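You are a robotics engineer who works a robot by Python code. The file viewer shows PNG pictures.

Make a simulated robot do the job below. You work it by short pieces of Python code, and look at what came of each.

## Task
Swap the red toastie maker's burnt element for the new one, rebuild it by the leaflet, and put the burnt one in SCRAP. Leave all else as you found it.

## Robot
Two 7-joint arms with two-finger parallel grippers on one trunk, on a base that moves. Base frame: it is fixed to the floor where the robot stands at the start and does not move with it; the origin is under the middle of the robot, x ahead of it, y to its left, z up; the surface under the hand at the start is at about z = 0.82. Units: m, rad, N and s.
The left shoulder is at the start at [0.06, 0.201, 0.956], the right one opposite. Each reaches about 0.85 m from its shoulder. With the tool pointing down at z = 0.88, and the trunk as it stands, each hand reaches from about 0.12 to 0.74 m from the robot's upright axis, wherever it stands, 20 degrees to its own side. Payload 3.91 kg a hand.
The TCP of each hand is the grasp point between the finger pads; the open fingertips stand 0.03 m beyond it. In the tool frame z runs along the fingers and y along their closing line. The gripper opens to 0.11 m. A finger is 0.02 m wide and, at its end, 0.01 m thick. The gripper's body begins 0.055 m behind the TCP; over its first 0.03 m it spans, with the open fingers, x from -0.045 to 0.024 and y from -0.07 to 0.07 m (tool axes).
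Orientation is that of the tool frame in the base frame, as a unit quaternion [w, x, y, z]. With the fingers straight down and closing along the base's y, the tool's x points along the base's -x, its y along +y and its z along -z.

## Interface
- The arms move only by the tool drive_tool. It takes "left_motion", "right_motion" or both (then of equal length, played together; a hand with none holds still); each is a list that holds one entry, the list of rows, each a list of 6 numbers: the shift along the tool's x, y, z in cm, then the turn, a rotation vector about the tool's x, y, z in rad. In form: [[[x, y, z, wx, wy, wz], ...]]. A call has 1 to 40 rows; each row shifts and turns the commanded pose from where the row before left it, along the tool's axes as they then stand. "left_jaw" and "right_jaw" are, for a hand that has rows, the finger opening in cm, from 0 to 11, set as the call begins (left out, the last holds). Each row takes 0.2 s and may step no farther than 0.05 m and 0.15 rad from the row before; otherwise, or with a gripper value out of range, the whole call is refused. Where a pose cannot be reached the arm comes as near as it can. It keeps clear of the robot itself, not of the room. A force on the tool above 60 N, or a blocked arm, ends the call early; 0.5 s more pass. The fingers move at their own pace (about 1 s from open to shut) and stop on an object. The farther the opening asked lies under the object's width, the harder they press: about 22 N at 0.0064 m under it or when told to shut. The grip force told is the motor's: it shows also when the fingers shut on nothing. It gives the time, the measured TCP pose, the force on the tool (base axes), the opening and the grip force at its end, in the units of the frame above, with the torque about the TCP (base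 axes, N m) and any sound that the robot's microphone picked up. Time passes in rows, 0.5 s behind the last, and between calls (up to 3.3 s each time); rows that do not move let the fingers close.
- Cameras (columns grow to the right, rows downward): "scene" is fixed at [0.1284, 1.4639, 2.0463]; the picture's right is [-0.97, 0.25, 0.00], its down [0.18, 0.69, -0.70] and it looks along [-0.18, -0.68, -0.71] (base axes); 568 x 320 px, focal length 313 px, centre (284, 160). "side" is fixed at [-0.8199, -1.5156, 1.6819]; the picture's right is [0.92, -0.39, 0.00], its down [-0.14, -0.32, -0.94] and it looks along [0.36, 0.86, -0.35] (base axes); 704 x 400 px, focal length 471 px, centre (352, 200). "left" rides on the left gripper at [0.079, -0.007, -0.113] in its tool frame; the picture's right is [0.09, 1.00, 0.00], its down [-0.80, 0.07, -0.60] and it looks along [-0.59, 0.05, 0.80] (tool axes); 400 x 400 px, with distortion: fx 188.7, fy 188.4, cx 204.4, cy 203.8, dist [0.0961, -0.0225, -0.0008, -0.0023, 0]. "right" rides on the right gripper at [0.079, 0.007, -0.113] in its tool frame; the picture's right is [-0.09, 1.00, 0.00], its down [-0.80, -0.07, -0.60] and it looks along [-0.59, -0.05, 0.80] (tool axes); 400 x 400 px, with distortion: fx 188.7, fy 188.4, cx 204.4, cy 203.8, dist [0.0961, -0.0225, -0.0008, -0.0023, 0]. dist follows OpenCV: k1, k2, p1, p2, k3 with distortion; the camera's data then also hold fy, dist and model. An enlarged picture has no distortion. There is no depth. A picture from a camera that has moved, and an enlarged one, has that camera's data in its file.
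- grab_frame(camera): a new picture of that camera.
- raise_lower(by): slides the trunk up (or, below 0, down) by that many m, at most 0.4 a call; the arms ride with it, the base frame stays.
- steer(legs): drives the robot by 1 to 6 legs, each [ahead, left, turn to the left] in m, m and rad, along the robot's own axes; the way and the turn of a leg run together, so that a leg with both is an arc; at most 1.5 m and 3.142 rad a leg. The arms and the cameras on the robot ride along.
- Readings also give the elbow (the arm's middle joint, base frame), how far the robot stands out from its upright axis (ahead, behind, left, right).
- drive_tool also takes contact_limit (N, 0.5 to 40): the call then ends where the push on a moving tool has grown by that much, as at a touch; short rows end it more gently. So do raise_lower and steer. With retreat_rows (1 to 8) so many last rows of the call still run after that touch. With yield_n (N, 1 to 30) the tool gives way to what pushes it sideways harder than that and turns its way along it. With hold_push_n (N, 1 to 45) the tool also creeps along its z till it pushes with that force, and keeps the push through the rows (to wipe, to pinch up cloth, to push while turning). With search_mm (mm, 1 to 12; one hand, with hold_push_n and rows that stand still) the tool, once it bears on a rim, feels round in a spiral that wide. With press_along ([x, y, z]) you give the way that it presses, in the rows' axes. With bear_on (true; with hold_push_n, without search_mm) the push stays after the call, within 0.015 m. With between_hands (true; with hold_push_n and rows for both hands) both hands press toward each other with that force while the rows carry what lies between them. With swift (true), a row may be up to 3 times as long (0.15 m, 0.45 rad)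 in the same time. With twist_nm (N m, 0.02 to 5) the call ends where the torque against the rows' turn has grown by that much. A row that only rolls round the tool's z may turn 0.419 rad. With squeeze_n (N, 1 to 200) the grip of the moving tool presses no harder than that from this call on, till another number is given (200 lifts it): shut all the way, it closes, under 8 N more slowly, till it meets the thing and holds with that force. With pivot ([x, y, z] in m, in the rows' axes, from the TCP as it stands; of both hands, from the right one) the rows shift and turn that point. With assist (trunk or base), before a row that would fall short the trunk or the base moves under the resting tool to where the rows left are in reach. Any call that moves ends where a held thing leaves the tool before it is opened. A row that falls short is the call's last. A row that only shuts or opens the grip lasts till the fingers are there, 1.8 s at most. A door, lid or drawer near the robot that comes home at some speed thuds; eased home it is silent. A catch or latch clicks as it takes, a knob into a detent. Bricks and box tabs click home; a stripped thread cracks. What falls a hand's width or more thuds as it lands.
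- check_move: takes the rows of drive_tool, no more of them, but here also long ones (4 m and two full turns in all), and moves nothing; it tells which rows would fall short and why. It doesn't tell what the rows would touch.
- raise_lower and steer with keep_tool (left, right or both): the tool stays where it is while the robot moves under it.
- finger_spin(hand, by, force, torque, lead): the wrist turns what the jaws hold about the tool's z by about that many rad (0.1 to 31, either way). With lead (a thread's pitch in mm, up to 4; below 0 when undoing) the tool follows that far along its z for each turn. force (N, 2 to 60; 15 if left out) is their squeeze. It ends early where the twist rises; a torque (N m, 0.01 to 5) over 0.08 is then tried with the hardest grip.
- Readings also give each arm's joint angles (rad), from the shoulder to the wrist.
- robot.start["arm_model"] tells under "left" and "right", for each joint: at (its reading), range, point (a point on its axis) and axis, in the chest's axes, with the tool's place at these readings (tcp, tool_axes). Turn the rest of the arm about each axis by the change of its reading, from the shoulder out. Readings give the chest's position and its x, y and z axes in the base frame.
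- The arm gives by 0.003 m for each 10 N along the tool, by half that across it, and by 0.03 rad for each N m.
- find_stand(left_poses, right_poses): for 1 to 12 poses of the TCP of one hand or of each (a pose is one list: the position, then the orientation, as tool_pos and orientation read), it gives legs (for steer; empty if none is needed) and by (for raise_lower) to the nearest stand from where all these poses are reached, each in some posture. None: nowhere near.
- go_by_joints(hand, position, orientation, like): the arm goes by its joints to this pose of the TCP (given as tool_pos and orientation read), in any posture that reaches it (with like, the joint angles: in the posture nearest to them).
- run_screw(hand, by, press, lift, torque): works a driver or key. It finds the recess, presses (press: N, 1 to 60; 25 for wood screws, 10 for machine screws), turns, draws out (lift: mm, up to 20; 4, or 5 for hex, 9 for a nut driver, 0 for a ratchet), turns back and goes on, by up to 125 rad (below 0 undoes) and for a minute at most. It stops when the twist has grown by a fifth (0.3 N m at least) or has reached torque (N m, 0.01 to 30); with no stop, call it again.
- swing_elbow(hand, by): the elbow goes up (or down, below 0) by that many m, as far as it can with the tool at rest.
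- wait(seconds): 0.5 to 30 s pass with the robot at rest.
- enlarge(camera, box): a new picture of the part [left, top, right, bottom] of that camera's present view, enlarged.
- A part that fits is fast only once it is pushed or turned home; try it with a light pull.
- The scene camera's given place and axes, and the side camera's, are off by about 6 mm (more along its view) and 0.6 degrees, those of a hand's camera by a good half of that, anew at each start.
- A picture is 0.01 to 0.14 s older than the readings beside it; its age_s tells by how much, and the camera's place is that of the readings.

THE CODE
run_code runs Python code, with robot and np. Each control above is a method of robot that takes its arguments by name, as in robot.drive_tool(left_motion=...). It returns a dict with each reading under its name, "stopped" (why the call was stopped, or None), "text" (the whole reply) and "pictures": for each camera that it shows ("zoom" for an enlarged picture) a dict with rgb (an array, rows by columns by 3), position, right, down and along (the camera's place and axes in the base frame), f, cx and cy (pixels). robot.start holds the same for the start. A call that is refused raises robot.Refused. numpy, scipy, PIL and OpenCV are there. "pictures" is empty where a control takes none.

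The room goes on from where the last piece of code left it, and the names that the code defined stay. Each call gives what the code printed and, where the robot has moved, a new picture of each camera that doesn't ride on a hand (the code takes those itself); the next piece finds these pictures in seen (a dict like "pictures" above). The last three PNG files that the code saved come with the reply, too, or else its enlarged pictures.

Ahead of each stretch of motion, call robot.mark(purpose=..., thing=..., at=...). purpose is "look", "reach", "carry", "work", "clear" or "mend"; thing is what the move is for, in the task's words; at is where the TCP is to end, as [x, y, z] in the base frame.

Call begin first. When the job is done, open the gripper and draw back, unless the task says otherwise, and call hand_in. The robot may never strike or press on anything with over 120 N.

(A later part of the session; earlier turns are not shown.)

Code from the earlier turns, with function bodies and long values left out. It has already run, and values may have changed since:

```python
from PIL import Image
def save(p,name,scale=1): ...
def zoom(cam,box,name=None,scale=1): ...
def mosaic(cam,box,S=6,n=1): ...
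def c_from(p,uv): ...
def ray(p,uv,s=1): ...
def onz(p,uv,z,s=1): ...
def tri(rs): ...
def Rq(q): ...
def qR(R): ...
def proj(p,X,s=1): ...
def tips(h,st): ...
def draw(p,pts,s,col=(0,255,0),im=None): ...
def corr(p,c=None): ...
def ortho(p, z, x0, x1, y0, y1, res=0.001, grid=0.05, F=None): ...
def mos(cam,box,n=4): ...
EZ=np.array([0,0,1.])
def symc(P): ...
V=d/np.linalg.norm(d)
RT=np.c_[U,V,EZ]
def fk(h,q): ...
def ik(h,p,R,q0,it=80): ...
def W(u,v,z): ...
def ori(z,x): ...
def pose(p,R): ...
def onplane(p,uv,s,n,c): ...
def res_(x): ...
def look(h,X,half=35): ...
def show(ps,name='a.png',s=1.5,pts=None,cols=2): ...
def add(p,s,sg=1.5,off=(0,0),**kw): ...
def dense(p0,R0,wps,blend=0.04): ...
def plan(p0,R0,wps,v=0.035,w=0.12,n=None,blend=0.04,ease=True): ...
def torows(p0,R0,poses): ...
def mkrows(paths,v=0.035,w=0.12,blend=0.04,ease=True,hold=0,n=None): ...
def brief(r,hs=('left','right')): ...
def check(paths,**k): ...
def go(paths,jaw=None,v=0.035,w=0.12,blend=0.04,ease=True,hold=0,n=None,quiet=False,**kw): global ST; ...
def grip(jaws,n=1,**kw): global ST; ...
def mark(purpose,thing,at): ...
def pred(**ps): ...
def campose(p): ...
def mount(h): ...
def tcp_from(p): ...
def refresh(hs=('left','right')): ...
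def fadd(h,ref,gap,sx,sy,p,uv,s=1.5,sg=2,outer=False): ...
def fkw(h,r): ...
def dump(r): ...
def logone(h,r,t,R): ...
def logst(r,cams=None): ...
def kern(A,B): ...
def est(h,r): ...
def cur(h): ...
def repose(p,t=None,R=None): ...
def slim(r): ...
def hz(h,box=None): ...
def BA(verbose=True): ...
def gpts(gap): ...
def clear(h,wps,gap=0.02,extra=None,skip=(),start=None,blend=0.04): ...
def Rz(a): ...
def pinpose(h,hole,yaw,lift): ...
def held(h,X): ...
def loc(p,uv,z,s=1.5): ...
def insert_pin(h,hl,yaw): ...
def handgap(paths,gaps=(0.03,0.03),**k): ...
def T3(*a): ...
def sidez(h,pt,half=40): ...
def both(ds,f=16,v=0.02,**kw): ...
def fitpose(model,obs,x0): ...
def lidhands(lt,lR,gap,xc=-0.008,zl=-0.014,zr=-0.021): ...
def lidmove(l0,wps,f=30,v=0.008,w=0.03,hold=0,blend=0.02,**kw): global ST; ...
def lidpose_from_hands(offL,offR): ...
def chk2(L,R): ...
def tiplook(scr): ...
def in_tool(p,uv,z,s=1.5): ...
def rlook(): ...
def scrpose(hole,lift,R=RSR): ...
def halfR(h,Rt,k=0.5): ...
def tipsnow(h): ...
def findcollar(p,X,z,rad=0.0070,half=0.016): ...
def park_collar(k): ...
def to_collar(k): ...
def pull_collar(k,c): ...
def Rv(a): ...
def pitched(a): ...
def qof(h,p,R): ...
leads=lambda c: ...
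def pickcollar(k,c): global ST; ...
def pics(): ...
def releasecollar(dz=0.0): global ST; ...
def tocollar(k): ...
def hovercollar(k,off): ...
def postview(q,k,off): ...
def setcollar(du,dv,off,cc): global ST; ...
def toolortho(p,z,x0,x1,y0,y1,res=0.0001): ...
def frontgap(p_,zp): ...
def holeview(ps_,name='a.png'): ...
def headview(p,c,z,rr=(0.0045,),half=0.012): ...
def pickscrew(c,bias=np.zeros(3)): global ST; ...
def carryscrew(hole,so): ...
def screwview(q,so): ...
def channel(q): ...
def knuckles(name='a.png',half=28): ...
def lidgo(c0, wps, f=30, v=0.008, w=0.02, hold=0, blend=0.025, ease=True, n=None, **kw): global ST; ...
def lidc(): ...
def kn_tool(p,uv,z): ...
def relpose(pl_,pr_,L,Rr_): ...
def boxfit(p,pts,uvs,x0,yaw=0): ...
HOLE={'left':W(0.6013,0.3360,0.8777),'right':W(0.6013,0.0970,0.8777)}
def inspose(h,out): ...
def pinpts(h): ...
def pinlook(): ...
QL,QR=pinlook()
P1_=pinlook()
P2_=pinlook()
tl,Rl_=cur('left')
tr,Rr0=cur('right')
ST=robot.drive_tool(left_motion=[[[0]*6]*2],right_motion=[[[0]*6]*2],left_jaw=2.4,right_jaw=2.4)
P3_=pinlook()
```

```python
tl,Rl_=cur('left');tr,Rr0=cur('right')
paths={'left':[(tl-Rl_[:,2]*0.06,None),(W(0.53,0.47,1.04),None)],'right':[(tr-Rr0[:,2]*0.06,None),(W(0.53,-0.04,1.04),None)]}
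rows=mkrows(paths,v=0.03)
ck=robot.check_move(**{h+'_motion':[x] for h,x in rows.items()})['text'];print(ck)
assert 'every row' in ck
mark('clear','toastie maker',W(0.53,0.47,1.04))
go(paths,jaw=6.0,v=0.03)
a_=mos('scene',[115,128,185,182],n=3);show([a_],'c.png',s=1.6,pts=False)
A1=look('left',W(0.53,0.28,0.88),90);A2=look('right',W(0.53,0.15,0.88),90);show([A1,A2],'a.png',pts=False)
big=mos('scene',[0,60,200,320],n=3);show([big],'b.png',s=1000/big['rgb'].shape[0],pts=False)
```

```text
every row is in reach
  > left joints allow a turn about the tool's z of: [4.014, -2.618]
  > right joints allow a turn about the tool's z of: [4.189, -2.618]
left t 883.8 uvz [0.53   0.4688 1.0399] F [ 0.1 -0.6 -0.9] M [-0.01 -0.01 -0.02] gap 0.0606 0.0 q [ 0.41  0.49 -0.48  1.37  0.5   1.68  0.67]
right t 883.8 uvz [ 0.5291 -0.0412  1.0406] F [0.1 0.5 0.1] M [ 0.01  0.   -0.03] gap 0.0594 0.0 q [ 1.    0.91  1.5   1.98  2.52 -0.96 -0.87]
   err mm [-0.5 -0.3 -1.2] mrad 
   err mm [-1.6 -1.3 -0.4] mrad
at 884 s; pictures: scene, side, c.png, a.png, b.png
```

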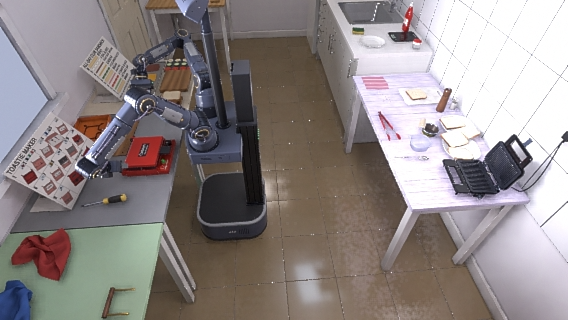

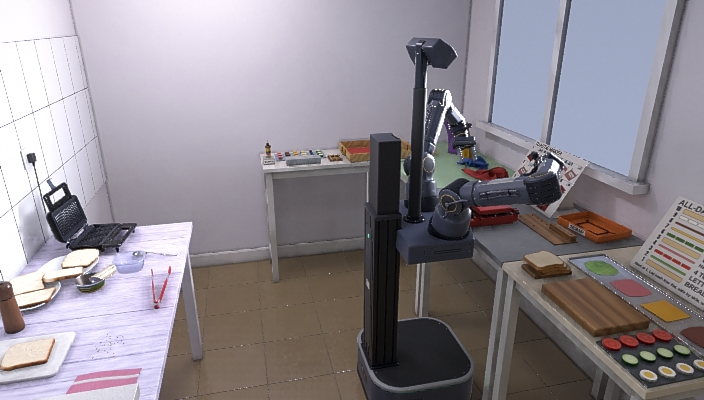

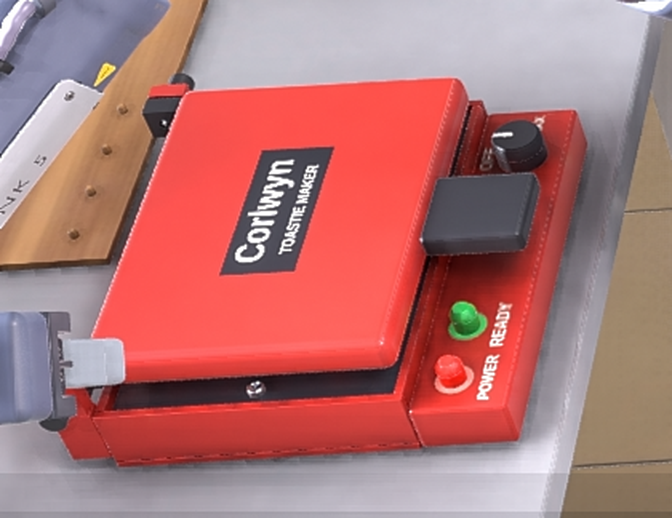

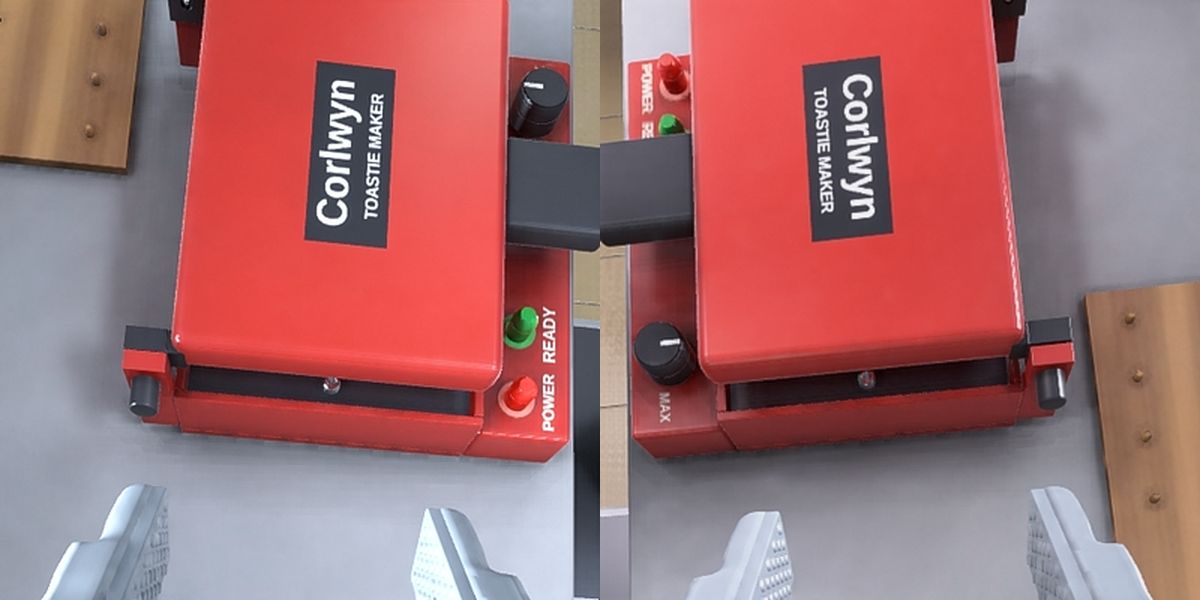

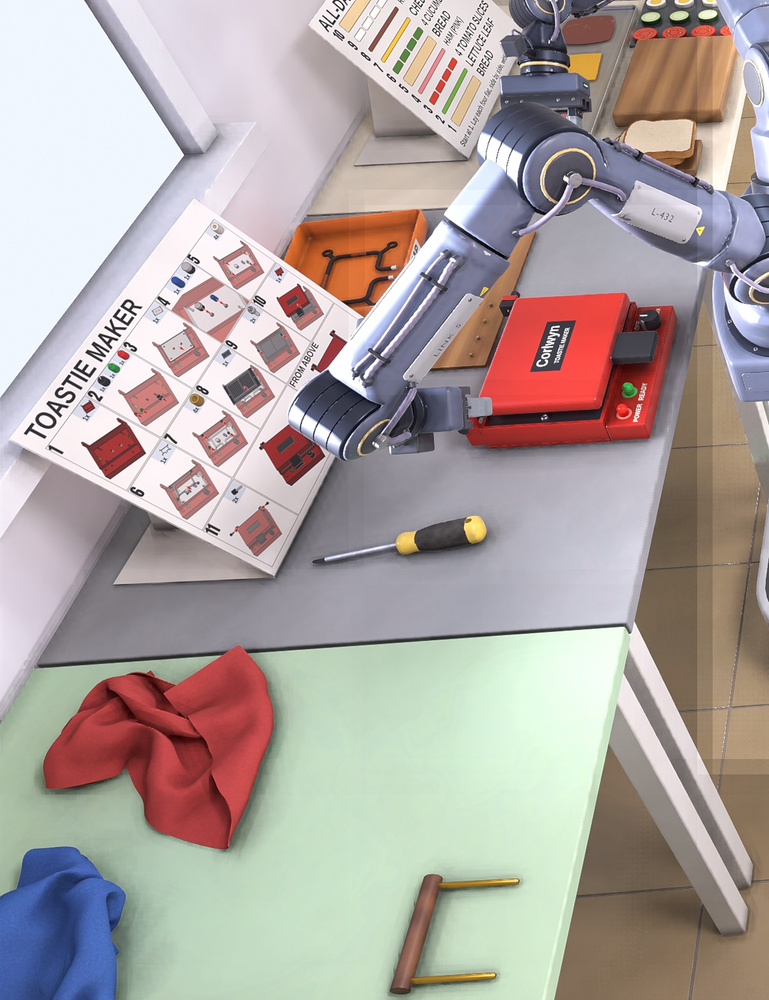

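```python
n1=robot.grab_frame(camera='scene')['pictures']['scene'];n2=robot.grab_frame(camera='side')['pictures']['side']
o1=robot.start['pictures']['scene'];o2=robot.start['pictures']['side']
def cr(p,b,s): return np.array(Image.fromarray(p['rgb']).crop(b).resize(((b[2]-b[0])*s,(b[3]-b[1])*s),Image.LANCZOS))
Image.fromarray(np.hstack([cr(o1,(0,30,210,320),3),cr(n1,(0,30,210,320),3)])).save('a.png')
Image.fromarray(np.vstack([cr(o2,(440,130,704,330),3),cr(n2,(440,130,704,330),3)])).save('b.png')
z1=look('left',HOLE['left']+V*0.004,22);z2=look('right',HOLE['right']-V*0.004,22)
z3=look('scene',W(0.89,-0.04,0.83),25);z3=dict(z3);z3['rgb']=np.array(Image.fromarray(z3['rgb']).resize((400,400),Image.LANCZOS))
z4=look('left',W(0.4015,0.137,0.871),22)
show([z1,z2,z3,z4],'c.png',pts=False)
print('driver rear',loc(big,(486,527),0.839,1000/big['rgb'].shape[0])@RT,'tip',loc(big,(313,563),0.826,1000/big['rgb'].shape[0])@RT)
```

```text
driver rear [0.551 0.483 0.839] tip [0.7558 0.5122 0.826 ]
at 884 s; pictures: a.png, b.png, c.png
```

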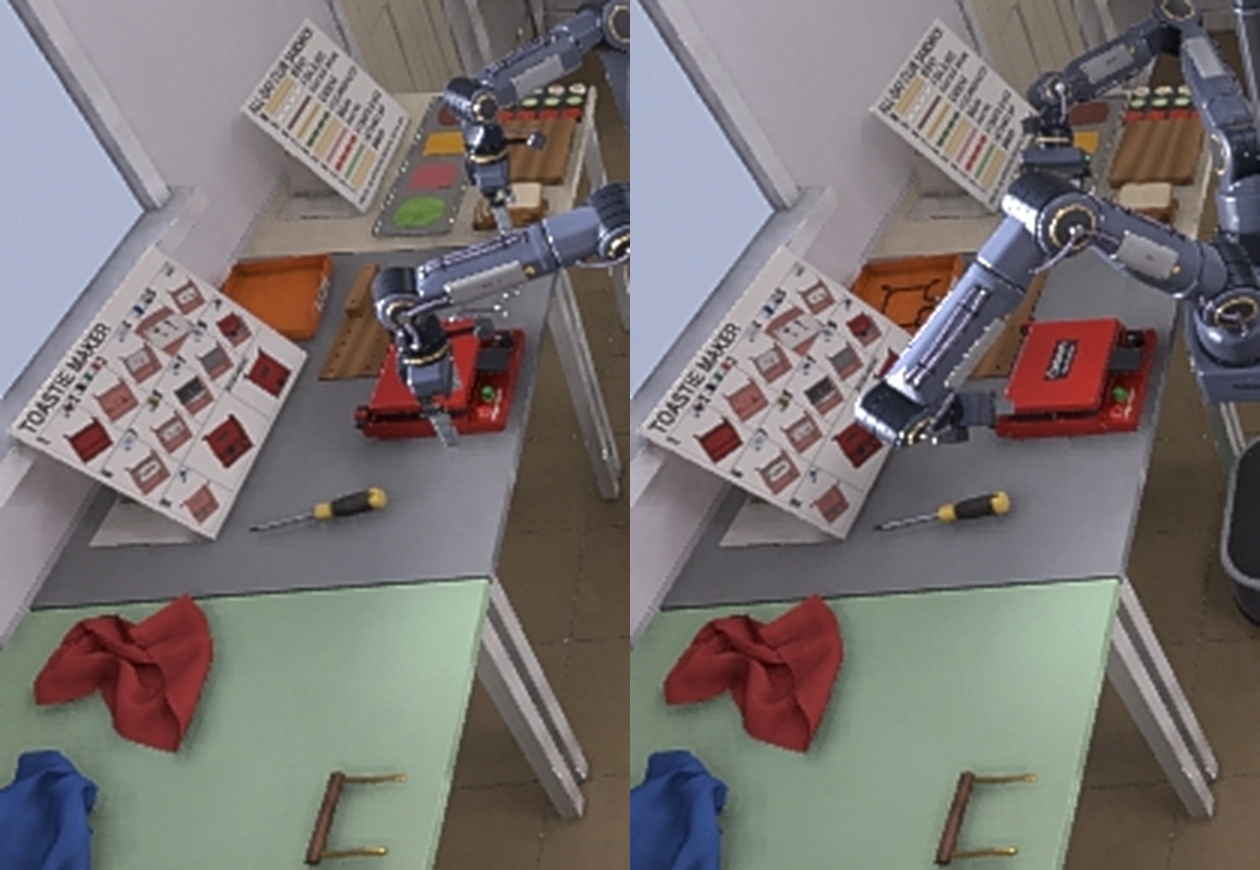

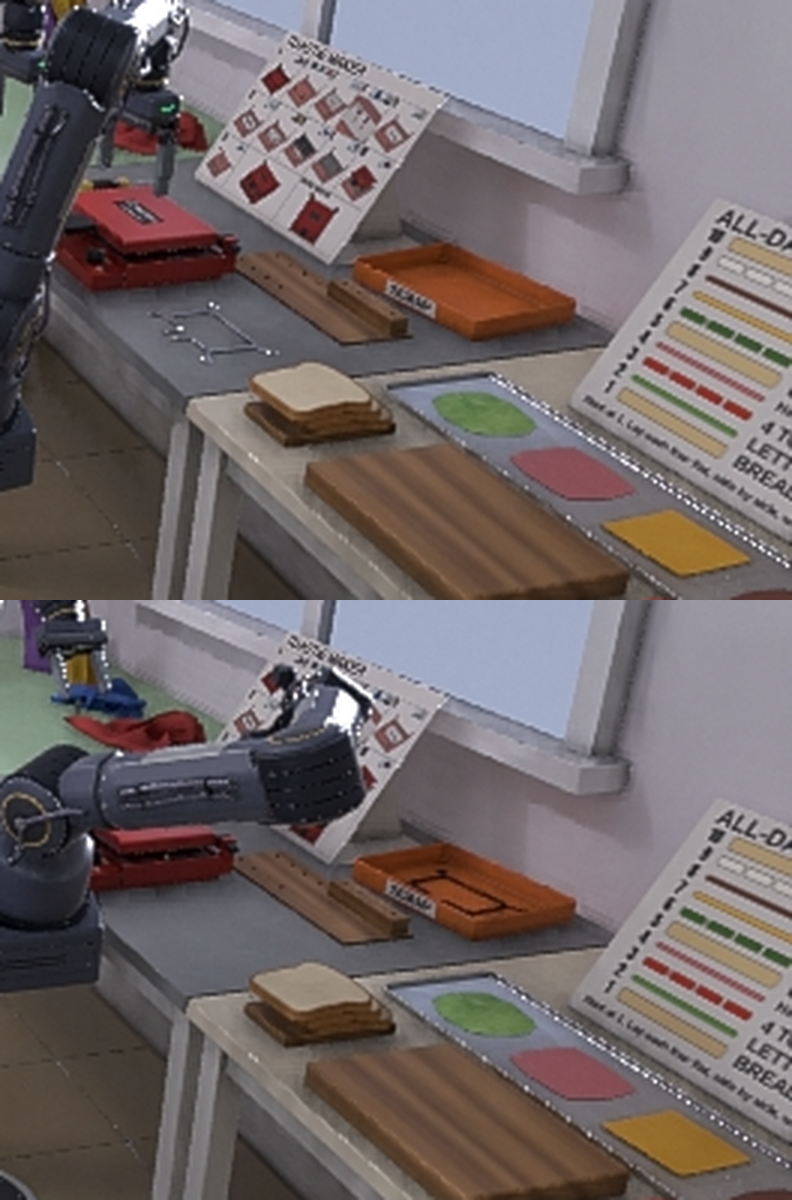

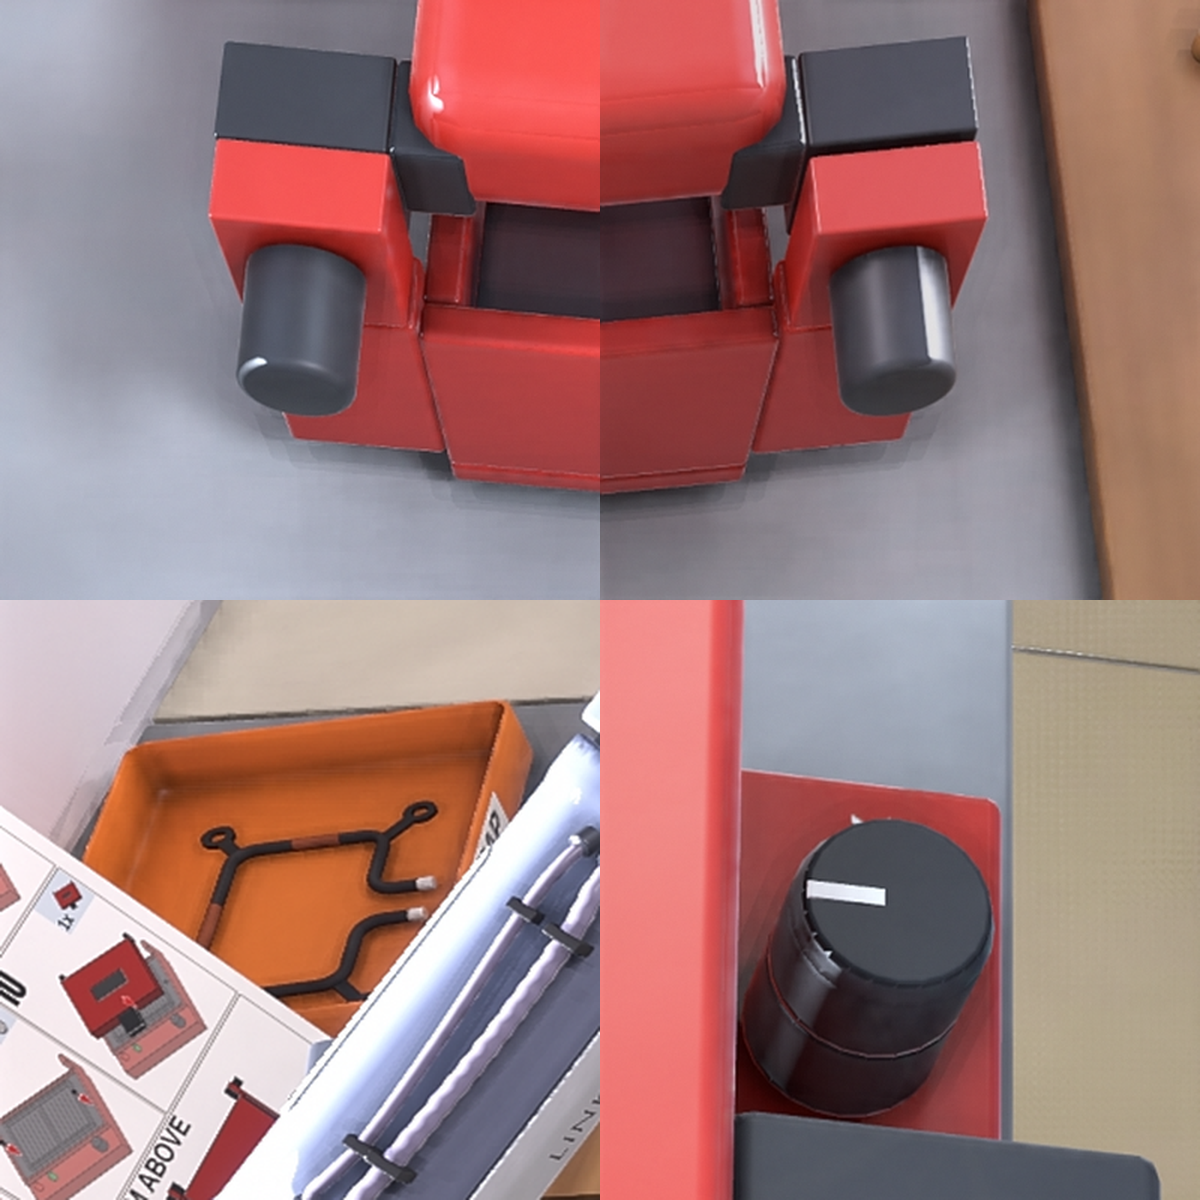

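Request:
hand_in()

```text
Handed in.
```

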